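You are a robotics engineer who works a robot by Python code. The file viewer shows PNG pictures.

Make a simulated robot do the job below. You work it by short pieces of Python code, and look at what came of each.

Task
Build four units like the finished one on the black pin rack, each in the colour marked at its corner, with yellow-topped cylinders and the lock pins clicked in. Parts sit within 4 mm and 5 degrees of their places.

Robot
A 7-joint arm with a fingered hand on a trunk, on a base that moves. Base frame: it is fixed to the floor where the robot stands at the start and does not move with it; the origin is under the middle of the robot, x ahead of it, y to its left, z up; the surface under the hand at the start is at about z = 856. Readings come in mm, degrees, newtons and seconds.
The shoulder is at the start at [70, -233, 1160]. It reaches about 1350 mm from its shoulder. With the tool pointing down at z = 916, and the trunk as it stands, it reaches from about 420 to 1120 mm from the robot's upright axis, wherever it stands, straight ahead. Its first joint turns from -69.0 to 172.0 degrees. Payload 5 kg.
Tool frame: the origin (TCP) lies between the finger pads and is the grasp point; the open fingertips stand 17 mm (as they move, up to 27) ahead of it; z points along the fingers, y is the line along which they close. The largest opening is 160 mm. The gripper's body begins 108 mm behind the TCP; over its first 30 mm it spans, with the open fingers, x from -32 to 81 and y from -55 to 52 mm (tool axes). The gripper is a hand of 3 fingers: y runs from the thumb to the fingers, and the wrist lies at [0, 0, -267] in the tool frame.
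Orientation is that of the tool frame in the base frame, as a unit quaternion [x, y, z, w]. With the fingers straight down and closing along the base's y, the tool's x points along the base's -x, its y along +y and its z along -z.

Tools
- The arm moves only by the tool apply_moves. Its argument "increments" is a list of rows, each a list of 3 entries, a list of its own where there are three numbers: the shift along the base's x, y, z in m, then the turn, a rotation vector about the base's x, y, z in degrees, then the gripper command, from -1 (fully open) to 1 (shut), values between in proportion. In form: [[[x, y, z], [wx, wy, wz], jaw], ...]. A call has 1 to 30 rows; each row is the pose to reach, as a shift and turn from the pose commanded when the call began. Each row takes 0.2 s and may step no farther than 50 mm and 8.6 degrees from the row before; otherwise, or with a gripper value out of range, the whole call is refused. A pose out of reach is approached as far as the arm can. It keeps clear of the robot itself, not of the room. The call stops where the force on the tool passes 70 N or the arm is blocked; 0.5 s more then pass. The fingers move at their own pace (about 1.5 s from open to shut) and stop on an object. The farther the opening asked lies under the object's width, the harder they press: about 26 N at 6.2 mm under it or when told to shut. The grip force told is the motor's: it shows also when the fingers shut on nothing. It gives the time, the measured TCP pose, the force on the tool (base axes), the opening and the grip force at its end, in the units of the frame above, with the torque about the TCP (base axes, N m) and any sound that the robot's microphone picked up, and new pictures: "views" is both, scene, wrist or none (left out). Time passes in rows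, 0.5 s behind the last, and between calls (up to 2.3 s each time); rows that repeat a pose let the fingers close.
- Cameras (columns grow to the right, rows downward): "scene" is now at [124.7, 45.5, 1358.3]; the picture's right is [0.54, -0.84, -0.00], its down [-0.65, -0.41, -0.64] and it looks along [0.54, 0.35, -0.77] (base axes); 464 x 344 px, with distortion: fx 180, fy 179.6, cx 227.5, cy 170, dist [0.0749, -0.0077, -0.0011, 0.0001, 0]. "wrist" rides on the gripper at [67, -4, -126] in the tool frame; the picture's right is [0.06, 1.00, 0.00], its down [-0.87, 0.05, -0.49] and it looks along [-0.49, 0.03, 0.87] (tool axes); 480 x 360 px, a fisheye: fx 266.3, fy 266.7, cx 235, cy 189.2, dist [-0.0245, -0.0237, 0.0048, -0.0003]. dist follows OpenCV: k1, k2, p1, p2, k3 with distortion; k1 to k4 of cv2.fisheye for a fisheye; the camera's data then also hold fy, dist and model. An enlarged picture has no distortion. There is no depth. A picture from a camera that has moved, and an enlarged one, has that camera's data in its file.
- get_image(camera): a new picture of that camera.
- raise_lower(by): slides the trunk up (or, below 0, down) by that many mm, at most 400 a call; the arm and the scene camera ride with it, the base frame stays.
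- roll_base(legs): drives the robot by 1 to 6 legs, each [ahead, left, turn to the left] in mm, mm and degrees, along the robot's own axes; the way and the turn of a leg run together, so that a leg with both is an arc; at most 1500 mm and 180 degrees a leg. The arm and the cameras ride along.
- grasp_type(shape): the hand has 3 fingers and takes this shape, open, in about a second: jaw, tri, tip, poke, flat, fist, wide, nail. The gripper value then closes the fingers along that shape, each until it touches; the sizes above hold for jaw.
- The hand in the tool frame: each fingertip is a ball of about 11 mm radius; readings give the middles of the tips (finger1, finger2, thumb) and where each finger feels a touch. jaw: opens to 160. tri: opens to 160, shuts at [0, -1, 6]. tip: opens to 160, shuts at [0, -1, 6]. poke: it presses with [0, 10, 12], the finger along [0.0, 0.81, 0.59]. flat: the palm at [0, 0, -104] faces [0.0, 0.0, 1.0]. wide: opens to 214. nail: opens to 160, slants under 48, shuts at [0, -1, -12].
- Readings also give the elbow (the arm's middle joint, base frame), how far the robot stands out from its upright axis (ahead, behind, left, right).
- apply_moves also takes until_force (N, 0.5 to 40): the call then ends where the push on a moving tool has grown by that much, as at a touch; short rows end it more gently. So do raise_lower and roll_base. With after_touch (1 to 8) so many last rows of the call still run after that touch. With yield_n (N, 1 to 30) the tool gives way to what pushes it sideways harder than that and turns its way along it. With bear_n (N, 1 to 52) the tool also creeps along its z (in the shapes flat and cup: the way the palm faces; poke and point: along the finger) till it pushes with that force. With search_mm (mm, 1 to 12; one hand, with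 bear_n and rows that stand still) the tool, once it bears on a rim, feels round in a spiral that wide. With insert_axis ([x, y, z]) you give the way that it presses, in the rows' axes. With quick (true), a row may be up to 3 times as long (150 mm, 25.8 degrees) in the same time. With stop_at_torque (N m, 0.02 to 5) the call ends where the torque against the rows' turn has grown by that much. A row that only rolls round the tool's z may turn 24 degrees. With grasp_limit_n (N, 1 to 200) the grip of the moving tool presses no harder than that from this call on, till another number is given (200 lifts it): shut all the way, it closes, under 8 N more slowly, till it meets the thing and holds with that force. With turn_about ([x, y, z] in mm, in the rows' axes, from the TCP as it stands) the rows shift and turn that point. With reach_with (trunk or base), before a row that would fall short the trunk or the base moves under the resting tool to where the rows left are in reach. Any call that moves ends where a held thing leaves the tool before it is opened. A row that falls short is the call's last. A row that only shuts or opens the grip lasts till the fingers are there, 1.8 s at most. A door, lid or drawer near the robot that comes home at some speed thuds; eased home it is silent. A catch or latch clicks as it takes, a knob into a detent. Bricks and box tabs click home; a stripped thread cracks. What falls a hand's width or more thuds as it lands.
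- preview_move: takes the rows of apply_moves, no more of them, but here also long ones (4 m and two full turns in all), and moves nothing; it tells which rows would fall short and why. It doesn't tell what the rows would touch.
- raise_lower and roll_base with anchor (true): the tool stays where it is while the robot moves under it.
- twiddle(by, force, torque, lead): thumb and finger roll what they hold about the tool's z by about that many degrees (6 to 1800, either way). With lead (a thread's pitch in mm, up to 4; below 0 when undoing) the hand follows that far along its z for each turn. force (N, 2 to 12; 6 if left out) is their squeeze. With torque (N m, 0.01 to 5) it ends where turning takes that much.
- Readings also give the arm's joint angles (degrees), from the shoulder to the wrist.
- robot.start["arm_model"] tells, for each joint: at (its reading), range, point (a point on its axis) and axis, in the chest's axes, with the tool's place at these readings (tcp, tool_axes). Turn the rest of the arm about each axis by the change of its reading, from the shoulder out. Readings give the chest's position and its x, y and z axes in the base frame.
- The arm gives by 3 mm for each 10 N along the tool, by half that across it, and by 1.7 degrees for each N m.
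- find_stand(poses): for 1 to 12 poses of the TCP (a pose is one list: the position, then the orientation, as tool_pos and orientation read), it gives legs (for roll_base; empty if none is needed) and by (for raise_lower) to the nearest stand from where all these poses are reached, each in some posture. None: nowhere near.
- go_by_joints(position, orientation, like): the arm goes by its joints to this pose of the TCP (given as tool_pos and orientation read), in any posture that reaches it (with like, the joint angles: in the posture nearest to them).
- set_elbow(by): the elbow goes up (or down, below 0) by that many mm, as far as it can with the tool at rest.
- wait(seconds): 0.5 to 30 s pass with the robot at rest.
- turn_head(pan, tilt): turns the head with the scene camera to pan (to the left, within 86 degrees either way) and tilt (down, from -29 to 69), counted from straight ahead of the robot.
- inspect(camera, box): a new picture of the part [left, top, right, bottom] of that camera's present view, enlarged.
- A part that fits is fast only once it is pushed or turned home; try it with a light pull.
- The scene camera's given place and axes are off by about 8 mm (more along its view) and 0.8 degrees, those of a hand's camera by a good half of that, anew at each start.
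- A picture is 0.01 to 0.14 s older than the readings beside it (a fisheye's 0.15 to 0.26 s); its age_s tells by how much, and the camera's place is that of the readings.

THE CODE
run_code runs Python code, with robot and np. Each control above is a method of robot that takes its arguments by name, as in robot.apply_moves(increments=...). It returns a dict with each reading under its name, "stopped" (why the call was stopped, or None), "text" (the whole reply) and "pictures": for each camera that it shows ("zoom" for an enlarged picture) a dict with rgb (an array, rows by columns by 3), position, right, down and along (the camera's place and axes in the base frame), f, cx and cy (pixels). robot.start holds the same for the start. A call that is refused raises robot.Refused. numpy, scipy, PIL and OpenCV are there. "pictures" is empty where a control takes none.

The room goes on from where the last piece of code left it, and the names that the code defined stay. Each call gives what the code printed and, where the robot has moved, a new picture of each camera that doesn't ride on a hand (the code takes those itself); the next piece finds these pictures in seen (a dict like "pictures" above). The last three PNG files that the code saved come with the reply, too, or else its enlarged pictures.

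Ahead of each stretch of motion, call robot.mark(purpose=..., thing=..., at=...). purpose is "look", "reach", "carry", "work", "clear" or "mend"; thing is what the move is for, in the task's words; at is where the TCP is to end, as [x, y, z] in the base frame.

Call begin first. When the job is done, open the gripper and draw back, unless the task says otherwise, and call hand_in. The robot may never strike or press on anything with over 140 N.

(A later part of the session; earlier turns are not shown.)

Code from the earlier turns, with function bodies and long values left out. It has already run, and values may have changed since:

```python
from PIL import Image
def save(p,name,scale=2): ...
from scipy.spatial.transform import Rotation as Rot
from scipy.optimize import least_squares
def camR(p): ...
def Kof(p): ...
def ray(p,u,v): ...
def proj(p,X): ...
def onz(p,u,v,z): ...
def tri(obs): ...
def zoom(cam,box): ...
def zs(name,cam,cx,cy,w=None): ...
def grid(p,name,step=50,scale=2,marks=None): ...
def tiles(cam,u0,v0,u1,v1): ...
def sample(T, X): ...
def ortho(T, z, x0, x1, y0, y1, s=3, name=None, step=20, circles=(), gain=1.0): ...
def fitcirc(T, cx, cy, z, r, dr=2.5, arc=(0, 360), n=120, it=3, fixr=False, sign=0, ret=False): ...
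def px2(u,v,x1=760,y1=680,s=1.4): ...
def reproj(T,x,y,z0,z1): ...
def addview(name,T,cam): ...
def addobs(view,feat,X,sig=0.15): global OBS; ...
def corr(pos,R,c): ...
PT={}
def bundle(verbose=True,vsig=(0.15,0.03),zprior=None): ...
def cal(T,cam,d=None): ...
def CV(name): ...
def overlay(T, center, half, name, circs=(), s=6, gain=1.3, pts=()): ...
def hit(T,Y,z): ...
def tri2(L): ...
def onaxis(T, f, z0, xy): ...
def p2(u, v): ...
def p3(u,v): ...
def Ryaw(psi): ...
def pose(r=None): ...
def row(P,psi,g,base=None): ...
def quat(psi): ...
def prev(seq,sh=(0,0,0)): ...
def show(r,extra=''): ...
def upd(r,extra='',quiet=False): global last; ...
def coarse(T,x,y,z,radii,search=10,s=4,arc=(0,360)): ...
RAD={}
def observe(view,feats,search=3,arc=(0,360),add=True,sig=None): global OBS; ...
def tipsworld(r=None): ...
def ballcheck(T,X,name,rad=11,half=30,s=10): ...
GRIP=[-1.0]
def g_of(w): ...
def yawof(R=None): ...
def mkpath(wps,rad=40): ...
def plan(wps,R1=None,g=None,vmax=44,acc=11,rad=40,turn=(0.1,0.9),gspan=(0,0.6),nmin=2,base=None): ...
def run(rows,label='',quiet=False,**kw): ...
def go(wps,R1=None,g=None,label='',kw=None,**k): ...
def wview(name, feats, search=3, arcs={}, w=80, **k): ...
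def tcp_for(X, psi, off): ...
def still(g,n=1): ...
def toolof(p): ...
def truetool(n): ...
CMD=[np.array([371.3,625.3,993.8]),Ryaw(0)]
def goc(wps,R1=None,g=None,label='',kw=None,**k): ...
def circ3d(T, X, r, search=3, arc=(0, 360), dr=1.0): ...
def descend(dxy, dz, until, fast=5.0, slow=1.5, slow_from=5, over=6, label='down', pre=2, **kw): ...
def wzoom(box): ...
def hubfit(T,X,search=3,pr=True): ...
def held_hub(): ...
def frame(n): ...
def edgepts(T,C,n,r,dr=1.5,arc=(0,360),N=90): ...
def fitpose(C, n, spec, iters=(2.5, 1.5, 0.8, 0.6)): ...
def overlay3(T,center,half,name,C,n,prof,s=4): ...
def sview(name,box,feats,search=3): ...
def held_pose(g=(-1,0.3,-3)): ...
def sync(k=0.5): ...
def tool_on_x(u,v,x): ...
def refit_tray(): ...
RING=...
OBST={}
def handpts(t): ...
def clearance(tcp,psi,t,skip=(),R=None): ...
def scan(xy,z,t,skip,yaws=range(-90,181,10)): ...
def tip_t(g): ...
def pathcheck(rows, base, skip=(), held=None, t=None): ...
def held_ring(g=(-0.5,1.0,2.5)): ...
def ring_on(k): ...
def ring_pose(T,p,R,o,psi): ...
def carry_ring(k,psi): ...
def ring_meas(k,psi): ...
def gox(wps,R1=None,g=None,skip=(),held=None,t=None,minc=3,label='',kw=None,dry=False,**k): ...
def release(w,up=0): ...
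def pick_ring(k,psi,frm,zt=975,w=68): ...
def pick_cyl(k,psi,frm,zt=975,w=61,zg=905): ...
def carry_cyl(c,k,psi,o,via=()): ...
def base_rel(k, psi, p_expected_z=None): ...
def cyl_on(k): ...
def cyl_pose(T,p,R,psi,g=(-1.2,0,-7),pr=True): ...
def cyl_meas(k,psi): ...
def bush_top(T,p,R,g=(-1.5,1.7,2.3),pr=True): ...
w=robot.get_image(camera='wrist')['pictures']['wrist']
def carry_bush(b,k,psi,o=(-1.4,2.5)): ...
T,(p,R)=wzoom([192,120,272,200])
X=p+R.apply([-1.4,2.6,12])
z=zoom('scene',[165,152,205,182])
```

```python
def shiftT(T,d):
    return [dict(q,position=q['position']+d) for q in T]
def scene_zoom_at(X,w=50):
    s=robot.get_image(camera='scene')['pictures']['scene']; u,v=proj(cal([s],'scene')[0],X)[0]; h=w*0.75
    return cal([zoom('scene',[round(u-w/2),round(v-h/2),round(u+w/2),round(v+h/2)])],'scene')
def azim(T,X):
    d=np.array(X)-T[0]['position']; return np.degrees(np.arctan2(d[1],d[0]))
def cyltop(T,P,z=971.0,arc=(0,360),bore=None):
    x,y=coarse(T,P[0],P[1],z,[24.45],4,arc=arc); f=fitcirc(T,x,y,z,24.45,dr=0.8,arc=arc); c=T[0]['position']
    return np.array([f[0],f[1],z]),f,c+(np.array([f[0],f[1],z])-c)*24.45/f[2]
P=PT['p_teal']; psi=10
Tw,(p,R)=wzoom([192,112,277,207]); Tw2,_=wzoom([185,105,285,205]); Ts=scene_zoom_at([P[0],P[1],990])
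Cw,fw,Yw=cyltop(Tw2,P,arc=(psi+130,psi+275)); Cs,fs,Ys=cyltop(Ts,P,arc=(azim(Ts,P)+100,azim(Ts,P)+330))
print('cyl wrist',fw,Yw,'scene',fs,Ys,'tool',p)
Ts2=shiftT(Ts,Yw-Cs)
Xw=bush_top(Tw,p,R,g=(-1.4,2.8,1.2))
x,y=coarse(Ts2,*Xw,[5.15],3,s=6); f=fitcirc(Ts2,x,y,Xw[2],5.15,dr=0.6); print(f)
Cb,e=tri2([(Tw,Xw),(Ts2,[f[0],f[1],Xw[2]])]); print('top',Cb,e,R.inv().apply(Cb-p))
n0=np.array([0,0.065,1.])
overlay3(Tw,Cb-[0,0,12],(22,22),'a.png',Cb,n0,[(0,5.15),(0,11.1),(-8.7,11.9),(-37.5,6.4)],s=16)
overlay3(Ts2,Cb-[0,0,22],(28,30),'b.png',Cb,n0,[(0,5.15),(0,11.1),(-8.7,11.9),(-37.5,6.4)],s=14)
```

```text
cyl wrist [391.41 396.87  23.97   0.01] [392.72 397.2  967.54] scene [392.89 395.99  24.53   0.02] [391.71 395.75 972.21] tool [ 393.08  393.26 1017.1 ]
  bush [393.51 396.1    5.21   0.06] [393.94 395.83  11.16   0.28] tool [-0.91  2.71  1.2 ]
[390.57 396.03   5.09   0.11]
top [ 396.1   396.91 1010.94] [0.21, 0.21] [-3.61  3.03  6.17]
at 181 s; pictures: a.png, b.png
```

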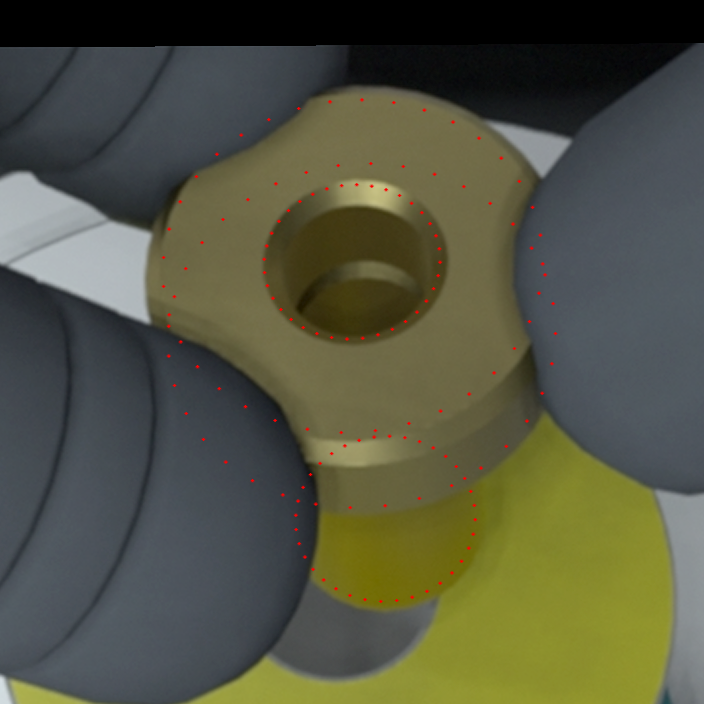

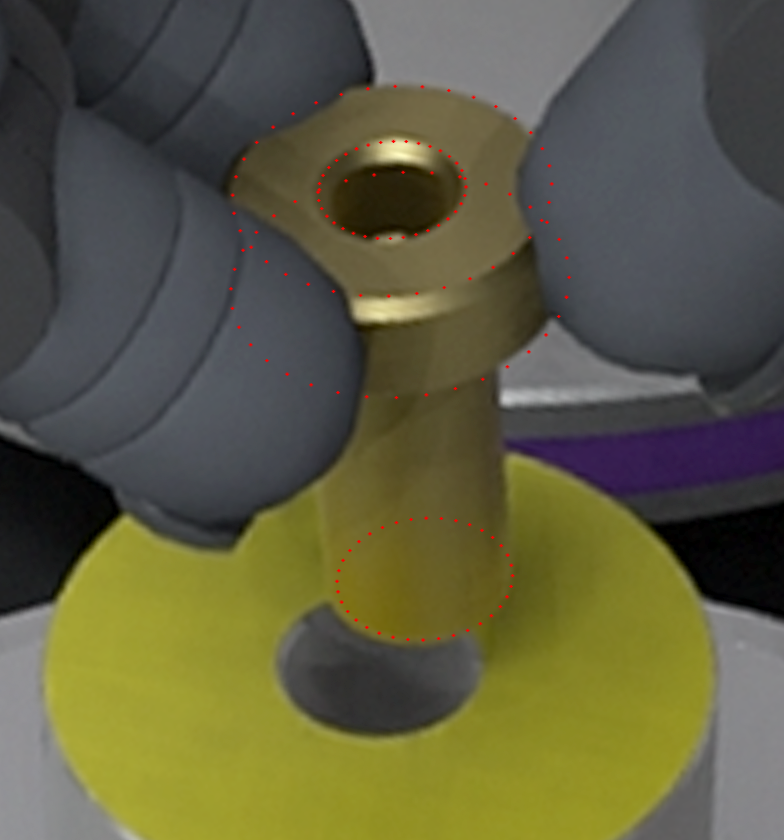

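```python
def locate(T,obs,sig=(1.0,0.1)):
    # obs: list of (known 3D point, point seen on its ray); returns the correction of the camera
    c=T[0]['position'];Rm=camR(T[0]); D=[Rm@(s-c)/np.linalg.norm(s-c) for X,s in obs]
    def f(q):
        pos,R=corr(c,Rm,q); return np.concatenate([np.cross(R@(X-pos),d)/0.15 for (X,s),d in zip(obs,D)]+[q[:3]/sig[0],q[3:]/sig[1]])
    q=least_squares(f,np.zeros(6),loss='soft_l1',f_scale=2); print('  locate',q.x,'res',np.round(np.linalg.norm(q.fun[:-6].reshape(-1,3),axis=1)*0.15,2)); return q.x
def applyd(T,q):
    out=[]
    for p in T:
        pos,R=corr(p['position'],camR(p),q); d=dict(p); d['position']=pos; d['right'],d['down'],d['along']=R; out.append(d)
    return out
def marks(cam,feats,search=4):
    full=cal([robot.get_image(camera=cam)['pictures'][cam]],cam)[0]; obs=[]; T0=None
    for k in feats:
        X=PT[k]; u,v=proj(full,X)[0]; W,H=(480,360) if cam=='wrist' else (464,344); s=40 if cam=='wrist' else 30
        u=np.clip(u,s,W-s);v=np.clip(v,s,H-s)
        T=cal([zoom(cam,[round(u-s),round(v-s),round(u+s),round(v+s)])],cam); T0=T
        x,y=coarse(T,*X,RAD[k],search); f=fitcirc(T,x,y,X[2],RAD[k][0],dr=1.0); print('  ',k,f[:2]-X[:2],f[2:])
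        if f[3]<0.15: obs.append((X,np.array([f[0],f[1],X[2]])))
    return locate(T0,obs,(1.0,0.1) if cam=='wrist' else (0.7,0.06))
qw=marks('wrist',['d_teal','sc_near','b_nr']); qs=marks('scene',['d_teal','d_pink','sc_near','b_nr','d_purple'])
TW=applyd(Tw,qw);TW2=applyd(Tw2,qw);TS=applyd(Ts,qs)
print('cyl wrist',fitcirc(TW2,*P[:2],970.5,24.45,dr=1.5,arc=(psi+130,psi+275)),fitcirc(TW,*P[:2],970.5,7.5,dr=1.2,arc=(psi+150,psi+260)),'scene',fitcirc(TS,*P[:2],970.5,24.45,dr=1.5,arc=(110,340)),fitcirc(TS,*P[:2],970.5,7.5,dr=1.2,arc=(60,300)),P)
```

```text
d_teal [-1.64  0.12] [14.86  0.  ]
   sc_near [-1.65  1.73] [4.54 0.03]
   b_nr [-1.72 -0.36] [2.52 0.03]
  locate [-0.97  2.34 -1.43  0.04  0.08 -0.04] res [0.08 0.08 0.1 ]
   d_teal [-0.11 -0.18] [15.04  0.01]
   d_pink [-0.21 -0.14] [15.07  0.01]
   sc_near [-0.08 -0.34] [4.75 0.1 ]
   b_nr [-0.16 -0.03] [2.93 0.12]
   d_purple [-4.39 -0.8 ] [15.23  0.37]
  locate [-0.29  0.03  0.19 -0.01 -0.01  0.01] res [0.03 0.08 0.15 0.1 ]
cyl wrist [394.22 396.3   24.38   0.01] [394.48 396.43   7.64   0.01] scene [393.46 396.27  24.55   0.03] [393.52 396.28   7.54   0.03] [395.04 395.57 906.18]
at 181 s; pictures: 509_zoom.png, 510_zoom.png, 511_zoom.png
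```

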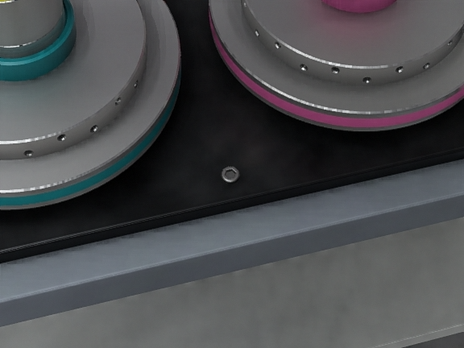

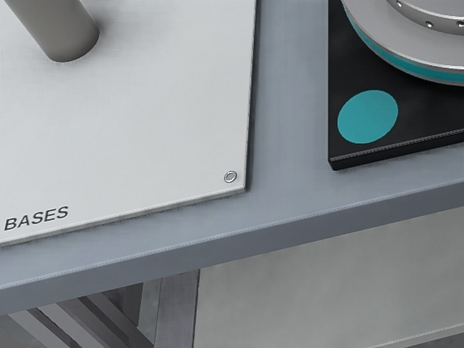

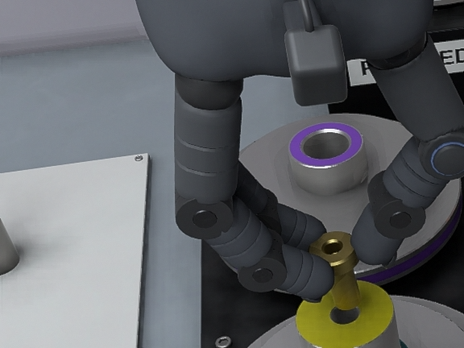

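```python
Hc,e=tri2([(TW2,[394.28,396.32,970.5]),(TS,[393.5,396.27,970.5])]); print('hole',Hc,e)
Xw=np.array([395.5,396,1017.5]); x,y=coarse(TW,*Xw,[5.15],3,s=6); fw=fitcirc(TW,x,y,Xw[2],5.15,dr=0.6); x,y=coarse(TS,*Xw,[5.15],3,s=6); fs=fitcirc(TS,x,y,Xw[2],5.15,dr=0.6); print(fw,fs)
Cb,e=tri2([(TW,[*fw[:2],Xw[2]]),(TS,[*fs[:2],Xw[2]])]); print('top',Cb,e)
for L in (36,37.5,39):
    C,n,rr,e=fitpose(Cb,[0,0.065,1],[(TW,0,5.15,(0,360),True),(TS,0,5.1,(0,360),True),(TW,-L,6.5,(160,270),True),(TS,-L,6.5,(120,250),True),(TW,-8.7,11.9,(180,235),True)],iters=(1.2,0.8,0.5))
    print(L,C,np.degrees(n[:2]),rr,e,'tip',C-L*n)
    if L==37.5: Cf,nf=C,n
overlay3(TW,Cb-[0,0,12],(22,22),'a.png',Cf,nf,[(0,5.15),(0,11.1),(-8.7,11.9),(-37.5,6.5)],s=16)
overlay3(TS,Cb-[0,0,22],(28,30),'b.png',Cf,nf,[(0,5.15),(0,11.1),(-8.7,11.9),(-37.5,6.5)],s=14)
```

```text
hole [394.76 396.48 969.21] [0.04, 0.04]
[395.62 395.38   5.24   0.06] [392.87 395.42   5.12   0.12]
top [ 398.03  396.19 1012.87] [0.25, 0.25]
36 [ 398.12  395.98 1012.73] [0.42 3.44] [ 5.48  4.85  7.47  7.81 12.41] 0.030785026501593205 tip [397.85 393.82 976.79]
37.5 [ 397.93  395.97 1013.06] [-0.72  3.23] [ 5.43  4.93  7.49  7.53 12.44] 0.018617511148249832 tip [398.4  393.86 975.62]
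39 [ 397.88  395.94 1013.15] [-2.32  2.21] [ 5.39  4.83  8.07  7.04 12.54] 0.05340087051522851 tip [399.46 394.44 974.21]
at 181 s; pictures: a.png, b.png
```

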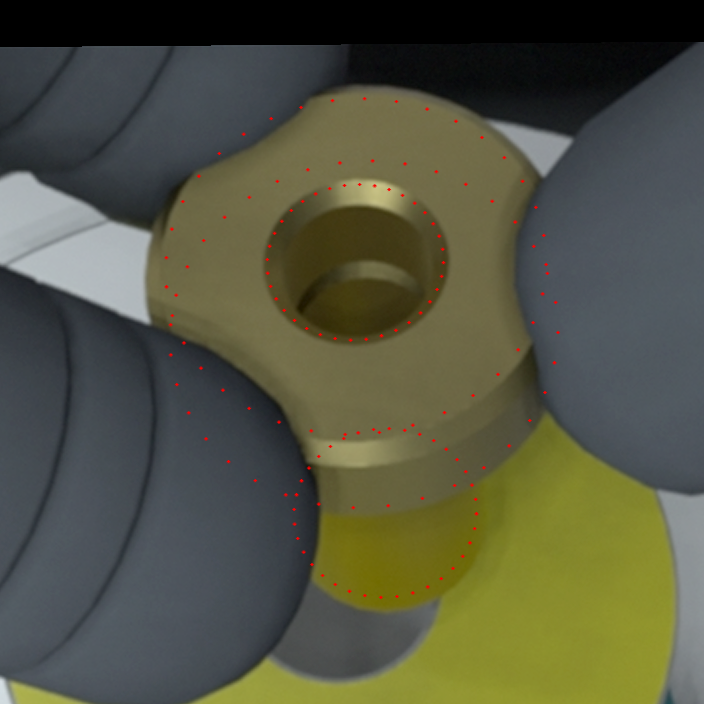

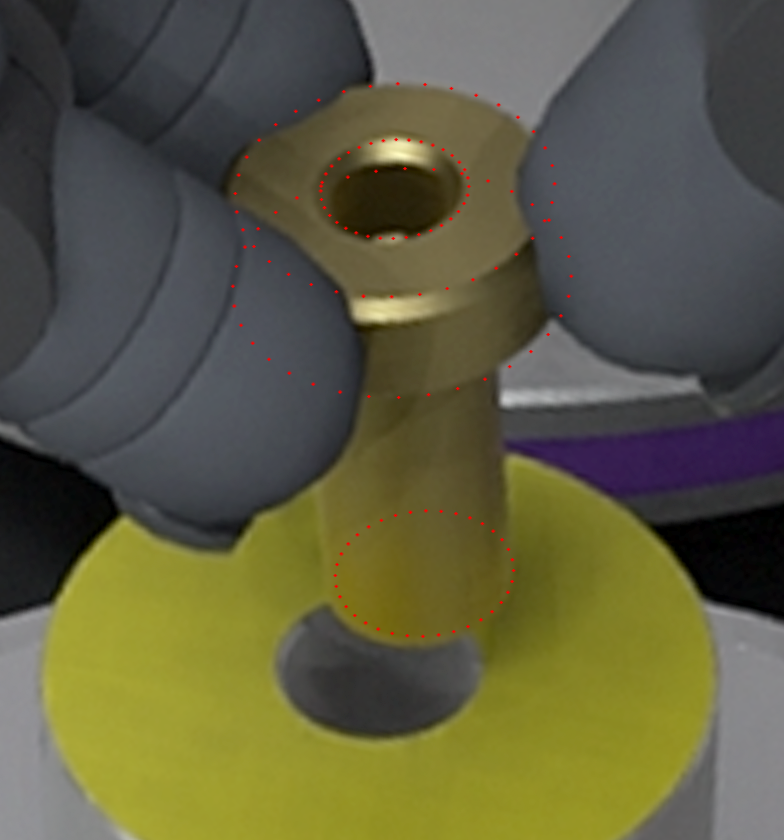

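```python
r=upd(robot.wait(seconds=0.5))
Tw,(p,R)=wzoom([192,112,277,207]); Tw2,_=wzoom([185,105,285,205]); Ts=scene_zoom_at([P[0],P[1],990]); print(p)
qw=marks('wrist',['d_teal','sc_near','b_nr']); qs=marks('scene',['d_teal','d_pink','sc_near','b_nr'])
TW=applyd(Tw,qw);TW2=applyd(Tw2,qw);TS=applyd(Ts,qs)
a=fitcirc(TW2,*P[:2],970.5,24.45,dr=1.5,arc=(psi+130,psi+275),fixr=True); b=fitcirc(TS,*P[:2],970.5,24.5,dr=1.5,arc=(110,340))
Hc,e=tri2([(TW2,[*a[:2],970.5]),(TS,[*b[:2],970.5])]); print('hole',a,b,Hc,e)
Xw=np.array([395,396,1016.5]); x,y=coarse(TW,*Xw,[5.15],3,s=6); fw=fitcirc(TW,x,y,Xw[2],5.15,dr=0.6); x,y=coarse(TS,*Xw,[5.15],3,s=6); fs=fitcirc(TS,x,y,Xw[2],5.15,dr=0.6); print(fw,fs)
Cb,e=tri2([(TW,[*fw[:2],Xw[2]]),(TS,[*fs[:2],Xw[2]])]); print('top',Cb,e)
for L in (36,37.5,39):
    C,n,rr,e=fitpose(Cb,[0,0.065,1],[(TW,0,5.15,(0,360),True),(TS,0,5.1,(0,360),True),(TW,-L,6.6,(160,270),False),(TS,-L,6.6,(120,250),False),(TW,-8.7,11.9,(180,235),True)],iters=(1.2,0.8,0.5))
    print(L,C,np.degrees(n[:2]),rr,e,'tip',C-L*n)
    if L==37.5: Cf,nf=C,n
overlay3(TW,Cb-[0,0,12],(22,22),'a.png',Cf,nf,[(0,5.15),(0,11.1),(-8.7,11.9),(-37.5,6.6)],s=16)
overlay3(TS,Cb-[0,0,22],(28,30),'b.png',Cf,nf,[(0,5.15),(0,11.1),(-8.7,11.9),(-37.5,6.6)],s=14)
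```

```text
| stopped: None | clock=181.6 tool_pos=[394.6, 393.3, 1018.8] orientation=[-0.086, 0.996, 0.003, -0.001] force=[0.7, 0.3, -0.3] torque=[-0.01, -0.02, -0.01] finger_gap=15.3 grasp_force=18.3 fingertips=[[15.0, 15.7, 5.0], [-15.3, 15.1, 5.1], [0.1, -17.1, 3.7]]
     {'mean force': [0.01, -0.21, -0.43], 'touch': [[8.6, 11.1, 4.9], [-10.1, 9.9, 4.8], [1.0, -8.3, 4.0]]}
[ 393.    393.33 1017.43]
   d_teal [-0.55  0.22] [14.99  0.01]
   sc_near [-0.43  0.19] [4.58 0.02]
   b_nr [-0.37 -0.28] [1.95 0.13]
  locate [-0.44  0.47 -0.12  0.01 -0.03 -0.03] res [0.22 0.04 0.17]
   d_teal [-0.04 -0.11] [15.05  0.01]
   d_pink [-0.1  -0.15] [15.07  0.01]
   sc_near [-0.02 -0.3 ] [4.73 0.07]
   b_nr [-0.06  0.03] [2.99 0.11]
  locate [-0.25  0.08  0.22 -0.01 -0.01  0.01] res [0.02 0.06 0.14 0.08]
hole [394.33 396.44  24.45   0.01] [393.46 396.27  24.55   0.02] [394.91 396.57 969.01] [0.01, 0.01]
[393.93 395.85   5.22   0.06] [394.07 395.78   5.14   0.12]
top [ 393.82  395.78 1016.73] [0.04, 0.04]
36 [ 393.84  395.78 1016.68] [0.02 3.37] [ 5.25  5.17  6.6   7.75 11.72] 0.011742079790334259 tip [393.82 393.66 980.74]
37.5 [ 393.83  395.78 1016.67] [-0.89  3.05] [ 5.21  5.13  6.6   6.87 11.77] 0.004308440276132419 tip [394.41 393.79 979.23]
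39 [ 393.78  395.77 1016.72] [-2.31  2.48] [ 5.19  5.07  6.95  6.42 11.86] 0.018023028183245415 tip [395.35 394.08 977.79]
at 182 s; pictures: scene, a.png, b.png
```

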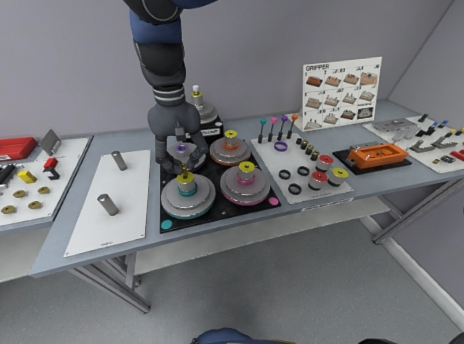

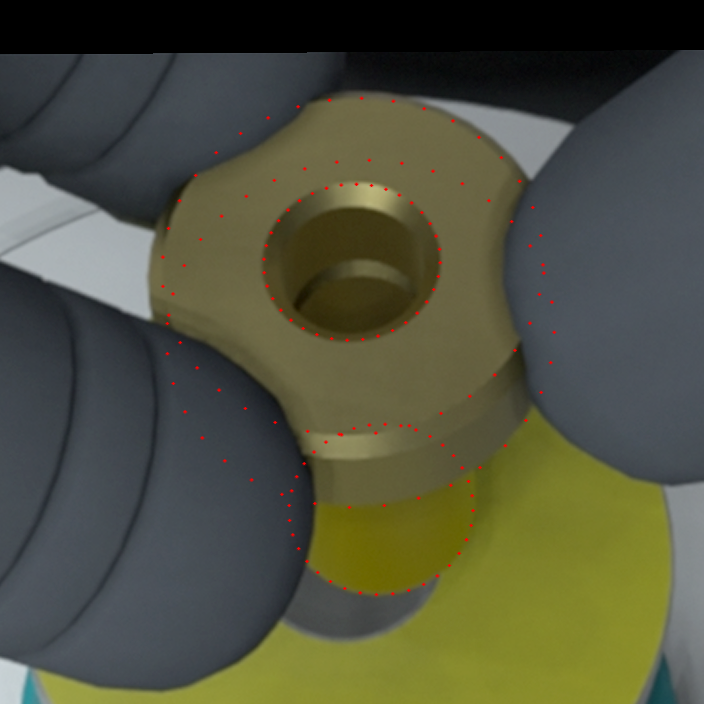

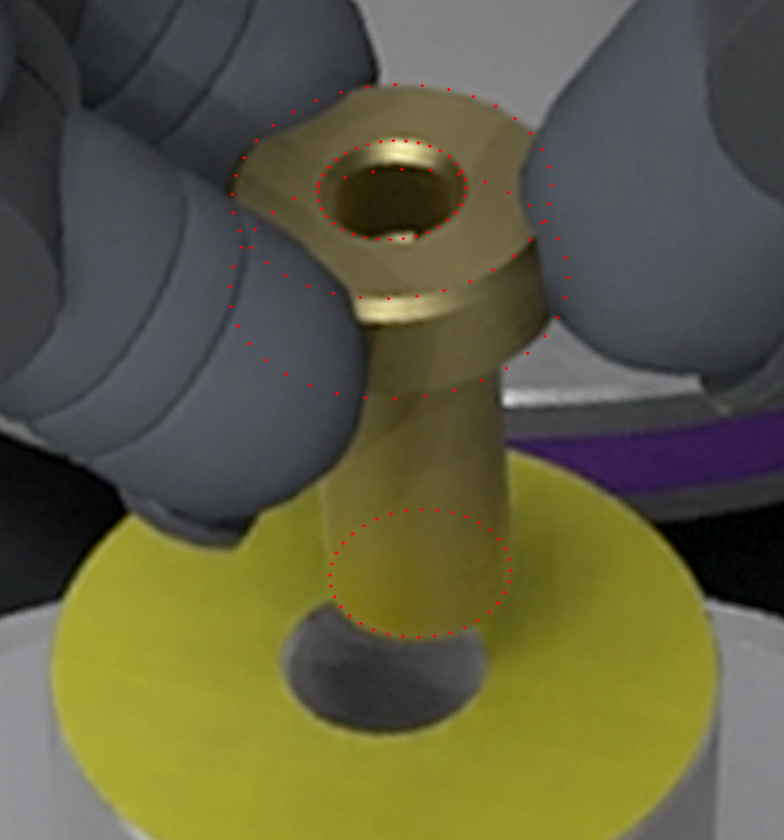

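```python
def insert(tip,n,hole,p_now,depth,until=5,h0=3.0,slow=1.5,fast=4.0,slow_to=3.0,nal=3,label='insert',**kw):
    # straighten about the tip, bring it h0 above the hole, then feed it to 'depth' below the hole's rim
    rv=np.degrees(np.cross(n,[0,0,1.])); Rr=Rot.from_rotvec(rv,degrees=True); arm=p_now-tip
    rows=[]; g=GRIP[0]; tgt=hole+[0,0,h0]
    def add(tp,s): rows.append([list(map(float,(tp+Rot.from_rotvec(rv*s,degrees=True).apply(arm)-p_now)/1000)),list(map(float,rv*s)),g])
    for i in range(1,nal+1):
        s=min(1,i/(nal-1)); tp=tip+(tgt-tip)*np.array([s,s,i/nal]); add(tp,s)
    z=h0
    while z>-depth+1e-6:
        z=max(z-(slow if z>-slow_to else fast),-depth); add(hole+[0,0,z],1)
    assert len(rows)<=30,len(rows)
    r=run(rows,f'{label} ({len(rows)})',until_force=until,**kw)
    CMD[1]=Rr*CMD[1]; end=CMD[0]+np.array(rows[-1][0])*1000
    CMD[0]=end if r['stopped'] is None else np.array([end[0],end[1],pose(r)[0][2]])
    print('   left to go',pose(r)[0][2]-end[2]); return r
p_now=applyd([Tw[0]],qw)[0]['position']-Tw[0]['position']+p; print(p_now)
n=np.array([np.radians(-1.05),np.radians(3.0),1]); n/=np.linalg.norm(n); tip=Cf-37.8*n
r=insert(tip,n,Hc,p_now,19.5)
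Ts=scene_zoom_at([P[0],P[1],985],40); Image.fromarray(Ts[0]['rgb']).resize((928,696)).save('a.png')
```

```text
[ 393.44  392.98 1017.76]
insert (12) | stopped: stopped in row 8: the force on the tool changed by as much as was asked; the commanded pose now lies on the row's line, as far along as the tool got | clock=183.8 tool_pos=[395.9, 394.6, 1008.4] orientation=[-0.086, 0.996, 0.027, -0.009] force=[-1.0, -0.3, 0.1] torque=[-0.01, -0.04, 0.0] finger_gap=16.0 grasp_force=19.9 fingertips=[[15.0, 15.7, 5.0], [-15.3, 15.1, 5.1], [0.1, -17.1, 3.7]]
     {'touch': [[9.5, 10.7, 4.8], [-9.9, 9.0, 5.5], [0.6, -8.1, 3.8]], "joints allow a turn about the tool's z of": [70.0, -270.0], 'stopped in row 8': "the force on the tool changed by as much as was asked; the commanded pose now lies on the row's line, as far along as the tool got"}
   left to go 18.982923357323102
at 184 s; pictures: scene, a.png
```

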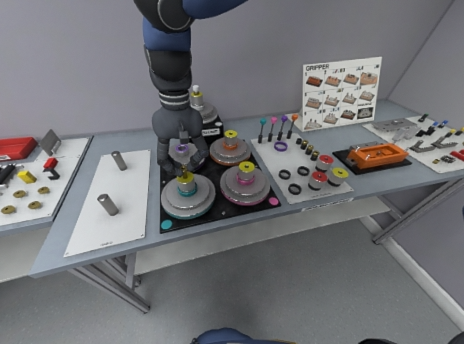

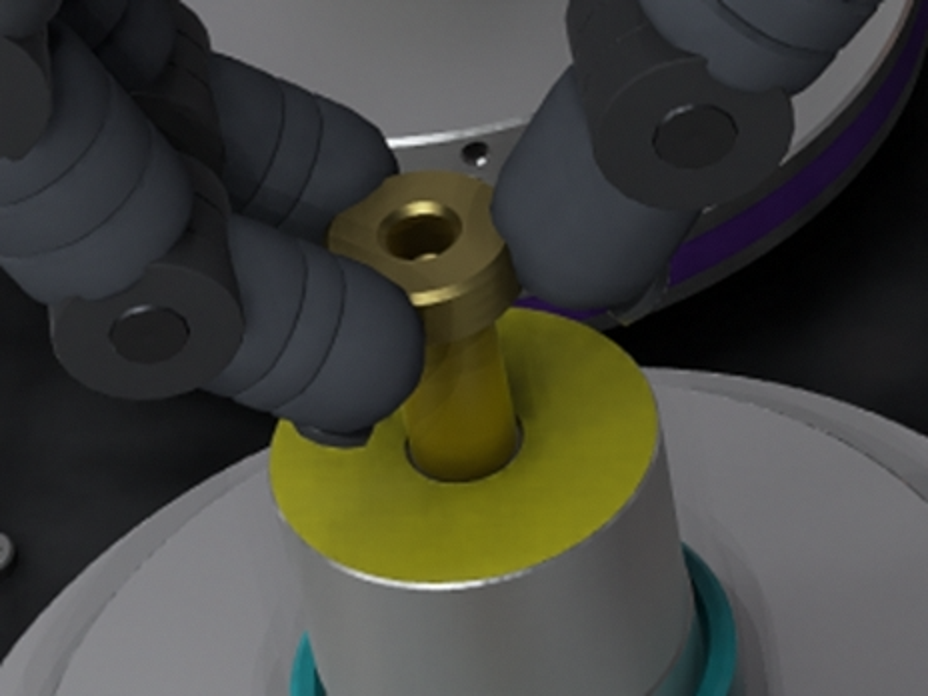

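```python
Tw,(p,R)=wzoom([192,112,277,207]); Tw2,_=wzoom([185,105,285,205]); Ts=scene_zoom_at([P[0],P[1],985],40)
def reg_on_cyl(Tw,Ts,H,psi):
    # shift both cameras so that the cylinder's top lies at H
    a=fitcirc(Tw,*H,24.45,dr=2.5,arc=(psi+130,psi+275),fixr=True); az=azim(Ts,H); b=fitcirc(Ts,*H,24.5,dr=2.5,arc=(az+100,az+310),fixr=True)
    print('  cyl seen',a,b); return np.r_[H[:2]-a[:2],0],np.r_[H[:2]-b[:2],0]
dw,ds=reg_on_cyl(Tw2,Ts,Hc,psi); TW=shiftT(Tw,dw);TS=shiftT(Ts,ds)
def bush_fit(TW,TS,X0,psi,n0=(0,0,1.),L=37.8):
    x,y=coarse(TW,*X0,[5.2],3,s=6); fw=fitcirc(TW,x,y,X0[2],5.2,dr=0.6); x,y=coarse(TS,*X0,[5.15],4,s=6); fs=fitcirc(TS,x,y,X0[2],5.15,dr=0.6)
    Cb,e=tri2([(TW,[*fw[:2],X0[2]]),(TS,[*fs[:2],X0[2]])]); print('  top',fw,fs,Cb,e); return Cb
Cb=bush_fit(TW,TS,p+dw+R.apply([-1.2,2.6,1.2]),psi)
overlay3(TW,Hc+[0,0,6],(14,14),'a.png',Hc,[0,0,1.],[(0,7.5),(0,6.6)],s=28)
overlay3(TS,Hc+[0,0,4],(14,14),'b.png',Hc,[0,0,1.],[(0,7.5),(0,6.6)],s=28)
```

```text
cyl seen [394.47 396.35  24.45   0.03] [394.71 396.3   24.5    0.06]
  top [395.39 396.87   5.21   0.02] [394.63 396.58   5.11   0.07] [ 396.06  396.98 1005.49] [0.11, 0.11]
at 184 s; pictures: a.png, b.png
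```

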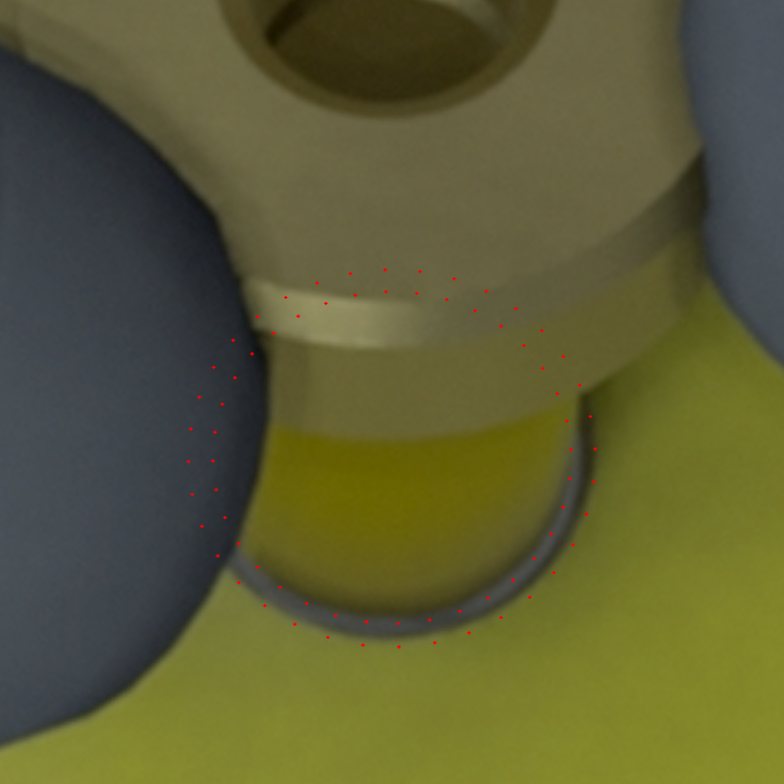

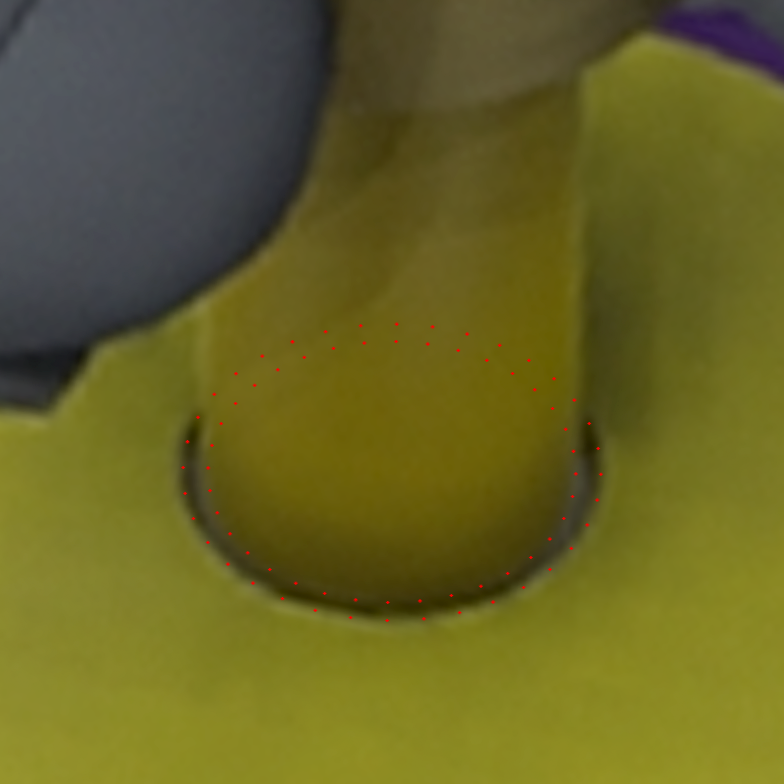

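```python
zs=[0.7,2,3.5,5,7,9.5,12,14.5,16.5,18]
rows=[[[-0.0008*min(1,(i+1)/2),-0.0003*min(1,(i+1)/2),-z/1000],[0,0,0],GRIP[0]] for i,z in enumerate(zs)]
r=run(rows,'feed',until_force=10)
CMD[0]=CMD[0]+[-0.8,-0.3,-18] if r['stopped'] is None else np.array([CMD[0][0]-0.8,CMD[0][1]-0.3,pose()[0][2]])
Ts=scene_zoom_at([P[0],P[1],985],40); Image.fromarray(Ts[0]['rgb']).resize((928,696)).save('a.png')
```

```text
feed | stopped: None | clock=186.1 tool_pos=[395.6, 394.1, 989.6] orientation=[-0.086, 0.996, 0.027, -0.009] force=[-1.2, 0.0, -0.5] torque=[-0.02, 0.02, 0.0] finger_gap=14.9 grasp_force=16.7 fingertips=[[15.0, 15.7, 5.0], [-15.3, 15.1, 5.1], [0.1, -16.8, 3.9]]
     {'touch': [[8.5, 10.2, 5.6], [-9.6, 9.4, 5.3], [1.2, -8.6, 4.0]], "joints allow a turn about the tool's z of": [70.0, -270.0]}
at 186 s; pictures: scene, a.png
```

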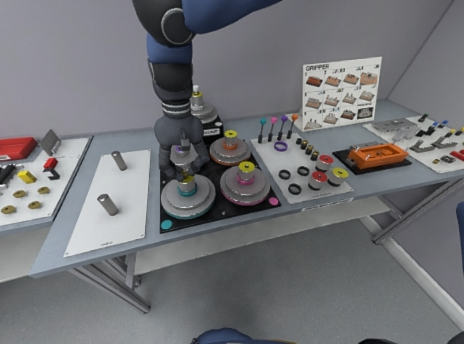

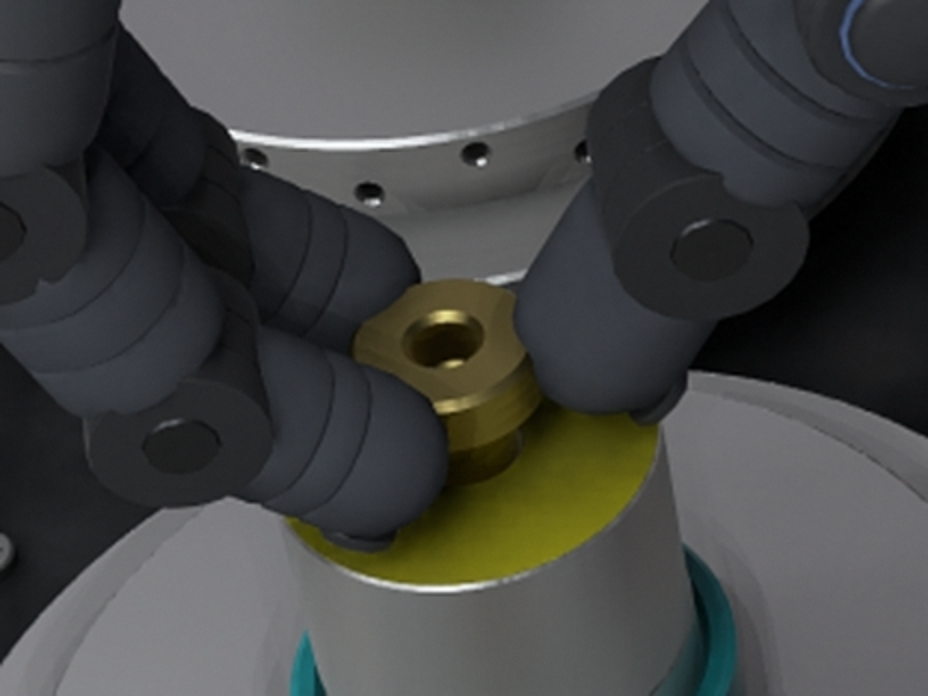

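```python
robot.mark(purpose='clear',thing='brass bush',at=[395.5,394.1,1025.0])
r=run([[[0,0,-0.0015],[0,0,0],GRIP[0]],[[0,0,-0.0015],[0,0,0],g_of(33)],[[0,0,-0.0015],[0,0,0],g_of(33)]],'open'); CMD[0][2]-=1.5; sync()
Ts=scene_zoom_at([P[0],P[1],985],40); Image.fromarray(Ts[0]['rgb']).resize((928,696)).save('a.png')
```

```text
open | stopped: None | clock=187.7 tool_pos=[394.9, 393.8, 988.0] orientation=[-0.086, 0.996, 0.027, -0.008] force=[0.4, 1.0, 0.4] torque=[-0.01, 0.01, -0.02] finger_gap=32.3 grasp_force=0.1 fingertips=[[15.3, 27.4, 7.0], [-15.4, 27.2, 6.4], [0.1, -28.0, 5.4]]
     {'mean force': [-0.25, 0.08, -0.24], "joints allow a turn about the tool's z of": [70.0, -270.0]}
at 188 s; pictures: scene, a.png
```

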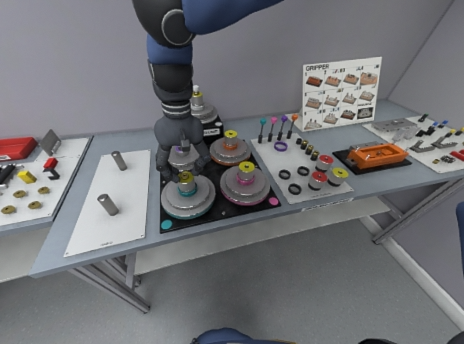

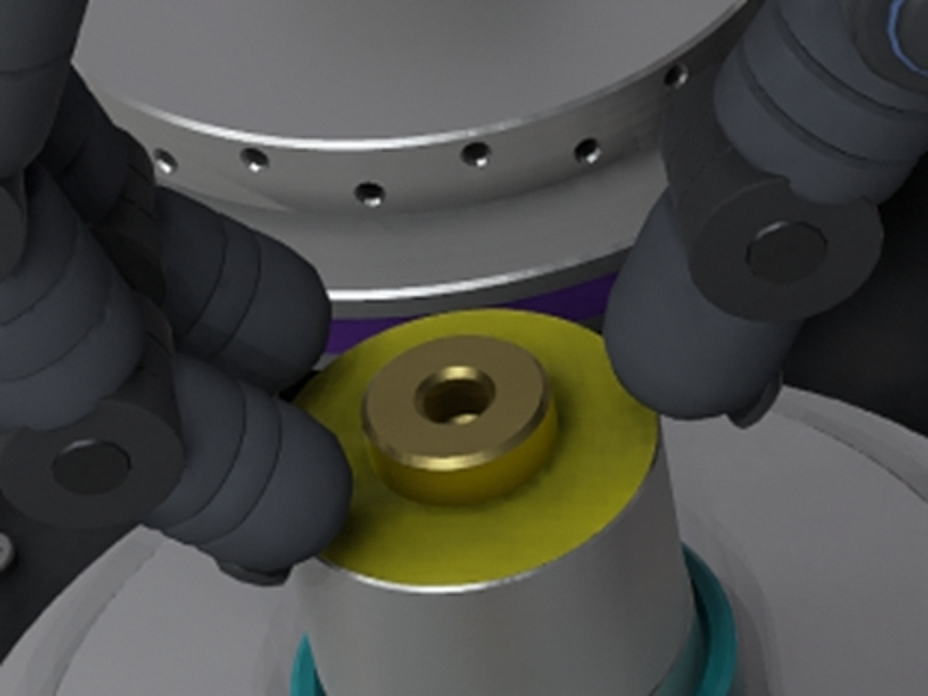

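```python
def bush_on(k): x,y=PT['p_'+k][:2]; OBST['unit_'+k].append((x,y,12,979))
bush_on('teal')
Ts=scene_zoom_at([655,-17,872],50); az=azim(Ts,[655,-17,872]); x,y=coarse(Ts,655,-17,871,[29.8],12,arc=(az-90,az+90)); f=fitcirc(Ts,x,y,871,29.8,dr=1,arc=(az-90,az+90)); print('purple ring',f)
RING['purple']=f[:2]; OBST['ring_purple']=[(*f[:2],30,872)]
def goc(wps,R1=None,g=None,label='',kw=None,settle=0,**k):
    rows=plan(wps,R1,g,base=tuple(CMD),**k); rows+= [rows[-1]]*settle; assert len(rows)<=30,len(rows)
    r=run(rows,f'{label} ({len(rows)} rows)',**(kw or {}))
    if r['stopped'] is None:
        CMD[0]=CMD[0]+np.array(rows[-1][0])*1000; CMD[1]=Rot.from_rotvec(rows[-1][1],degrees=True)*CMD[1]
    else:
        CMD[0]=pose(r)[0]; print(r['text'])
    print('   cmd',CMD[0],'meas-cmd',pose(r)[0]-CMD[0],(pose(r)[1]*CMD[1].inv()).as_rotvec(degrees=True))
    return r
def gox(wps,R1=None,g=None,skip=(),held=None,t=None,minc=3,label='',kw=None,dry=False,settle=0,**k):
    rows=plan(wps,R1,g,base=tuple(CMD),**k)
    c=pathcheck(rows,tuple(CMD),skip,held,t); pv=robot.preview_move(increments=rows)['text'].split('\n')[0]
    print('  clear',c,len(rows),pv[:150])
    if dry: return
    assert c[0][0]>=minc and c[1][0]>=minc and pv.startswith('every'),'not clear'
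    r=goc(wps,R1,g,label,kw,settle,**k); assert r['stopped'] is None,'stopped'; sync(0.4); return r
NAT=np.array([-1.3,2.7,2.0])
def reach_bush(b,frm,psi=10,zt=1015):
    B=PT['bu_'+b]; xy=tcp_for(B,psi,NAT); zg=B[2]+NAT[2]
    robot.mark(purpose='reach',thing='brass bush',at=[*map(float,xy),float(zg)])
    gox([[CMD[0][0],CMD[0][1],zt],[xy[0]-8,xy[1]+5,zt-5],[*xy,945],[*xy,zg]],psi,g_of(33),skip=['unit_'+frm,'bu_'+b],rad=[20,60,20],vmax=42,acc=9,turn=(0.1,0.6),gspan=(0.2,0.6),settle=2)
    T,(p,R)=wzoom([192,135,272,215]); X=bush_top(T,p,R,g=NAT)
    f=fitcirc(T,*X,11.15,dr=0.5); c=T[0]['position']; Y=c+(X-c)*11.15/f[2]
    o=R.inv().apply(X-p); print('  in tool',o,'by size',R.inv().apply(Y-p))
    overlay3(T,X-[0,0,6],(22,22),'b.png',X,[0,0,1.],[(0,5.2),(0,11.15),(-8.7,11.8)],s=12)
    return o
o=reach_bush('b3','teal')
```

```text
purple ring [651.1   -7.61  29.76   0.1 ]
  clear ((10.6, 'bu_b2', 20), (1000000000.0, None, None)) 21 every row is in reach
 (23 rows) | stopped: None | clock=192.3 tool_pos=[635.9, -109.7, 897.0] orientation=[-0.088, 0.996, 0.002, -0.004] force=[0.4, 0.3, -0.3] torque=[0.01, -0.02, -0.01] finger_gap=32.0 grasp_force=0.0 fingertips=[[15.3, 27.4, 7.0], [-15.4, 27.2, 6.4], [0.1, -28.0, 5.4]]
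     {'mean force': [0.24, 0.01, -0.23], "joints allow a turn about the tool's z of": [140.0, -200.0]}
   cmd [ 635.2  -110.6   896.98] meas-cmd [0.7  0.9  0.02] [0.19 0.48 0.1 ]
  bush [ 637.65 -107.9     5.19    0.02] [ 637.79 -107.68   11.28    0.15] tool [-1.75  1.92  1.99]
  in tool [-1.75  1.92  1.99] by size [-0.86  1.9   0.36]
at 192 s; pictures: scene, b.png
```

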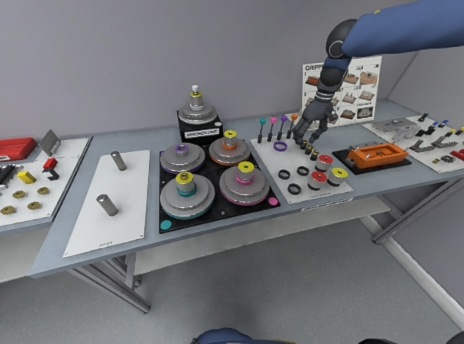

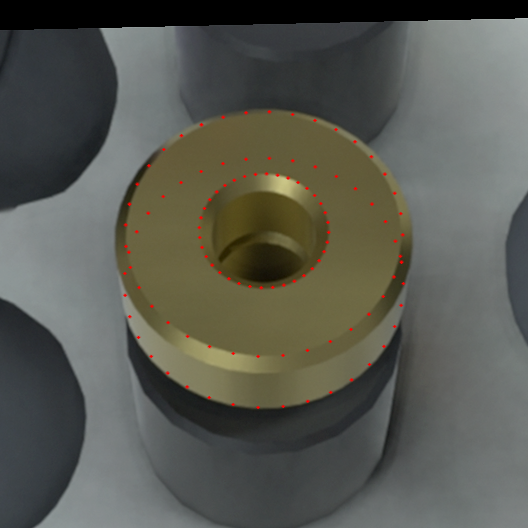

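```python
def grip_small(o,w=11,nat=NAT):
    d=CMD[1].apply([o[0]-nat[0],o[1]-nat[1],0]); g0=GRIP[0]
    rows=[[list(map(float,d/1000)),[0,0,0],g0*0.6+0.4*g_of(w)],[list(map(float,d/1000)),[0,0,0],g_of(w)],[list(map(float,d/1000)),[0,0,0],g_of(w)]]
    r=run(rows,'close'); CMD[0]=CMD[0]+d
    assert r['stopped'] is None and r['grasp_force']>10 and all(t is not None for t in r['touch']); return r
def carry_bush(b,k,psi,o=(-1.3,2.7),zt=1030):
    OBST['bu_'+b]=[(*PT['bu_'+b][:2],12.2,879)]
    P=PT['p_'+k]; xy=tcp_for(P,psi,o); zh=969.3+8+39.5
    robot.mark(purpose='carry',thing='brass bush',at=[*map(float,xy),988.0])
    c=CMD[0].copy(); u=(xy-c[:2])/np.linalg.norm(xy-c[:2])
    gox([[c[0],c[1],975],[*(c[:2]+u*70+[-15,0]),zt],[*xy,zt],[*xy,zh]],psi,held=(7,40),t=16,skip=['bu_'+b],rad=[36,45,14],vmax=42,acc=9,turn=(0.25,0.85),settle=3)
def bush_meas(k,psi):
    P=PT['p_'+k]
    Tw,(p,R)=wzoom([192,112,277,207]); Tw2,_=wzoom([185,105,285,205]); Ts=scene_zoom_at([P[0],P[1],990],44); az=azim(Ts,P)
    H=np.array([P[0],P[1],969.1]); H[:2]=coarse(Ts,*H,[24.5],3,arc=(az+100,az+260))
    b=fitcirc(Ts,*H,24.5,dr=1.2,arc=(az+80,az+280),fixr=True); H[:2]=b[:2]
    x,y=coarse(Tw2,*H,[24.4],4,arc=(psi+130,psi+275)); a=fitcirc(Tw2,x,y,H[2],24.45,dr=0.8,arc=(psi+130,psi+275),fixr=True)
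    a2=fitcirc(Tw,a[0],a[1],H[2],7.5,dr=0.7,arc=(psi+160,psi+250),fixr=True); print('  hole',b,a,a2,'pin',P)
    # the wrist camera is shifted so that the hole lies at H and the bush's top agrees in both views
    X0=p+R.apply([-1.2,2.6,1.5]); x,y=coarse(Tw,*X0,[5.2],3,s=6); fw=fitcirc(Tw,x,y,X0[2],5.2,dr=0.6); Xw=np.array([*fw[:2],X0[2]]); Hw=np.array([*a[:2],H[2]])
    x,y=coarse(Ts,*X0,[5.15],4,s=6); fs=fitcirc(Ts,x,y,X0[2],5.15,dr=0.6); Xs=np.array([*fs[:2],X0[2]])
    cw=Tw[0]['position']; cs=Ts[0]['position']; un=lambda v:v/np.linalg.norm(v)
    def f(q):
        d=q[:3];X=q[3:]
        return np.r_[np.cross(H-cw-d,un(Hw-cw))/0.1,np.cross(X-cw-d,un(Xw-cw))/0.1,np.cross(X-cs,un(Xs-cs))/(0.15 if fs[3]<0.2 else 3),(X[2]-d[2]-X0[2])/0.8,d/1.5]
    q=least_squares(f,np.r_[0,0,0,Xw]); d=q.x[:3]; Cb=q.x[3:]; print('  top',fw,fs,Cb,'shift',d,'cost',q.cost)
    TW=shiftT(Tw,d)
    x,y=coarse(TW,Cb[0],Cb[1],Cb[2]-37.8,[6.6],3,s=6,arc=(psi+160,psi+260)); t=fitcirc(TW,x,y,Cb[2]-37.8,6.6,dr=0.6,arc=(psi+160,psi+260),fixr=True)
    ts=fitcirc(Ts,t[0],t[1],Cb[2]-37.8,6.8,dr=1.0,arc=(az+120,az+240),fixr=True)
    tip=np.array([t[0],t[1],Cb[2]-37.8]); n=un(Cb-tip); print('  tip',t,ts,'tilt',np.degrees(n[:2]),'d',H-tip)
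    prof=[(0,5.2),(0,11.15),(-8.7,11.8),(-37.8,6.6)]
    overlay3(TW,Cb-[0,0,16],(20,20),'a.png',Cb,n,prof,s=16); overlay3(Ts,Cb-[0,0,25],(28,28),'b.png',Cb,n,prof,s=12)
    return tip,n,H,p+d
grip_small(o)
carry_bush('b3','orange',10)
tip,n,H,p_now=bush_meas('orange',10)
```

```text
close | stopped: None | clock=193.7 tool_pos=[635.5, -111.3, 897.5] orientation=[-0.088, 0.996, 0.002, -0.004] force=[-0.1, -0.3, 0.5] torque=[0.01, -0.02, -0.02] finger_gap=20.6 grasp_force=25.7 fingertips=[[14.5, 15.9, 4.0], [-15.4, 18.2, 4.9], [-0.2, -15.9, 2.2]]
     {'mean force': [0.25, 0.59, -0.09], 'touch': [[8.9, 11.1, 3.9], [-11.0, 12.3, 4.5], [0.2, -5.9, 2.6]], "joints allow a turn about the tool's z of": [140.0, -200.0]}
  clear ((4.6, 'bu_b2', 0), (5.5, 'unit_orange', 15)) 16 every row is in reach
 (19 rows) | stopped: None | clock=197.6 tool_pos=[613.6, 229.0, 1016.2] orientation=[-0.088, 0.996, 0.002, -0.004] force=[-0.4, -1.1, -0.8] torque=[0.01, 0.0, -0.04] finger_gap=20.2 grasp_force=26.2 fingertips=[[14.9, 15.2, 4.1], [-15.0, 18.2, 4.9], [-0.2, -15.9, 2.2]]
     {'mean force': [0.4, -0.07, -0.7], 'touch': [[8.9, 10.7, 3.6], [-10.3, 11.6, 4.3], [0.9, -5.7, 1.8]], "joints allow a turn about the tool's z of": [110.0, -240.0]}
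   cmd [ 613.89  228.04 1016.8 ] meas-cmd [-0.29  0.96 -0.6 ] [0.19 0.48 0.1 ]
  hole [615.42 230.73  24.5    0.08] [616.14 230.37  24.45   0.02] [616.38 230.46   7.5    0.02] pin [614.7  230.93 906.18]
  top [615.24 232.65   5.2    0.06] [615.26 232.14   4.74   0.19] [ 614.    232.63 1015.63] shift [-0.78  0.22  0.05] cost 4.650515302654298
  tip [611.74 229.52   6.6    0.09] [613.16 230.56   6.8    0.17] tilt [3.41 4.69] d [ 3.68  1.21 -8.73]
at 198 s; pictures: scene, a.png, b.png
```

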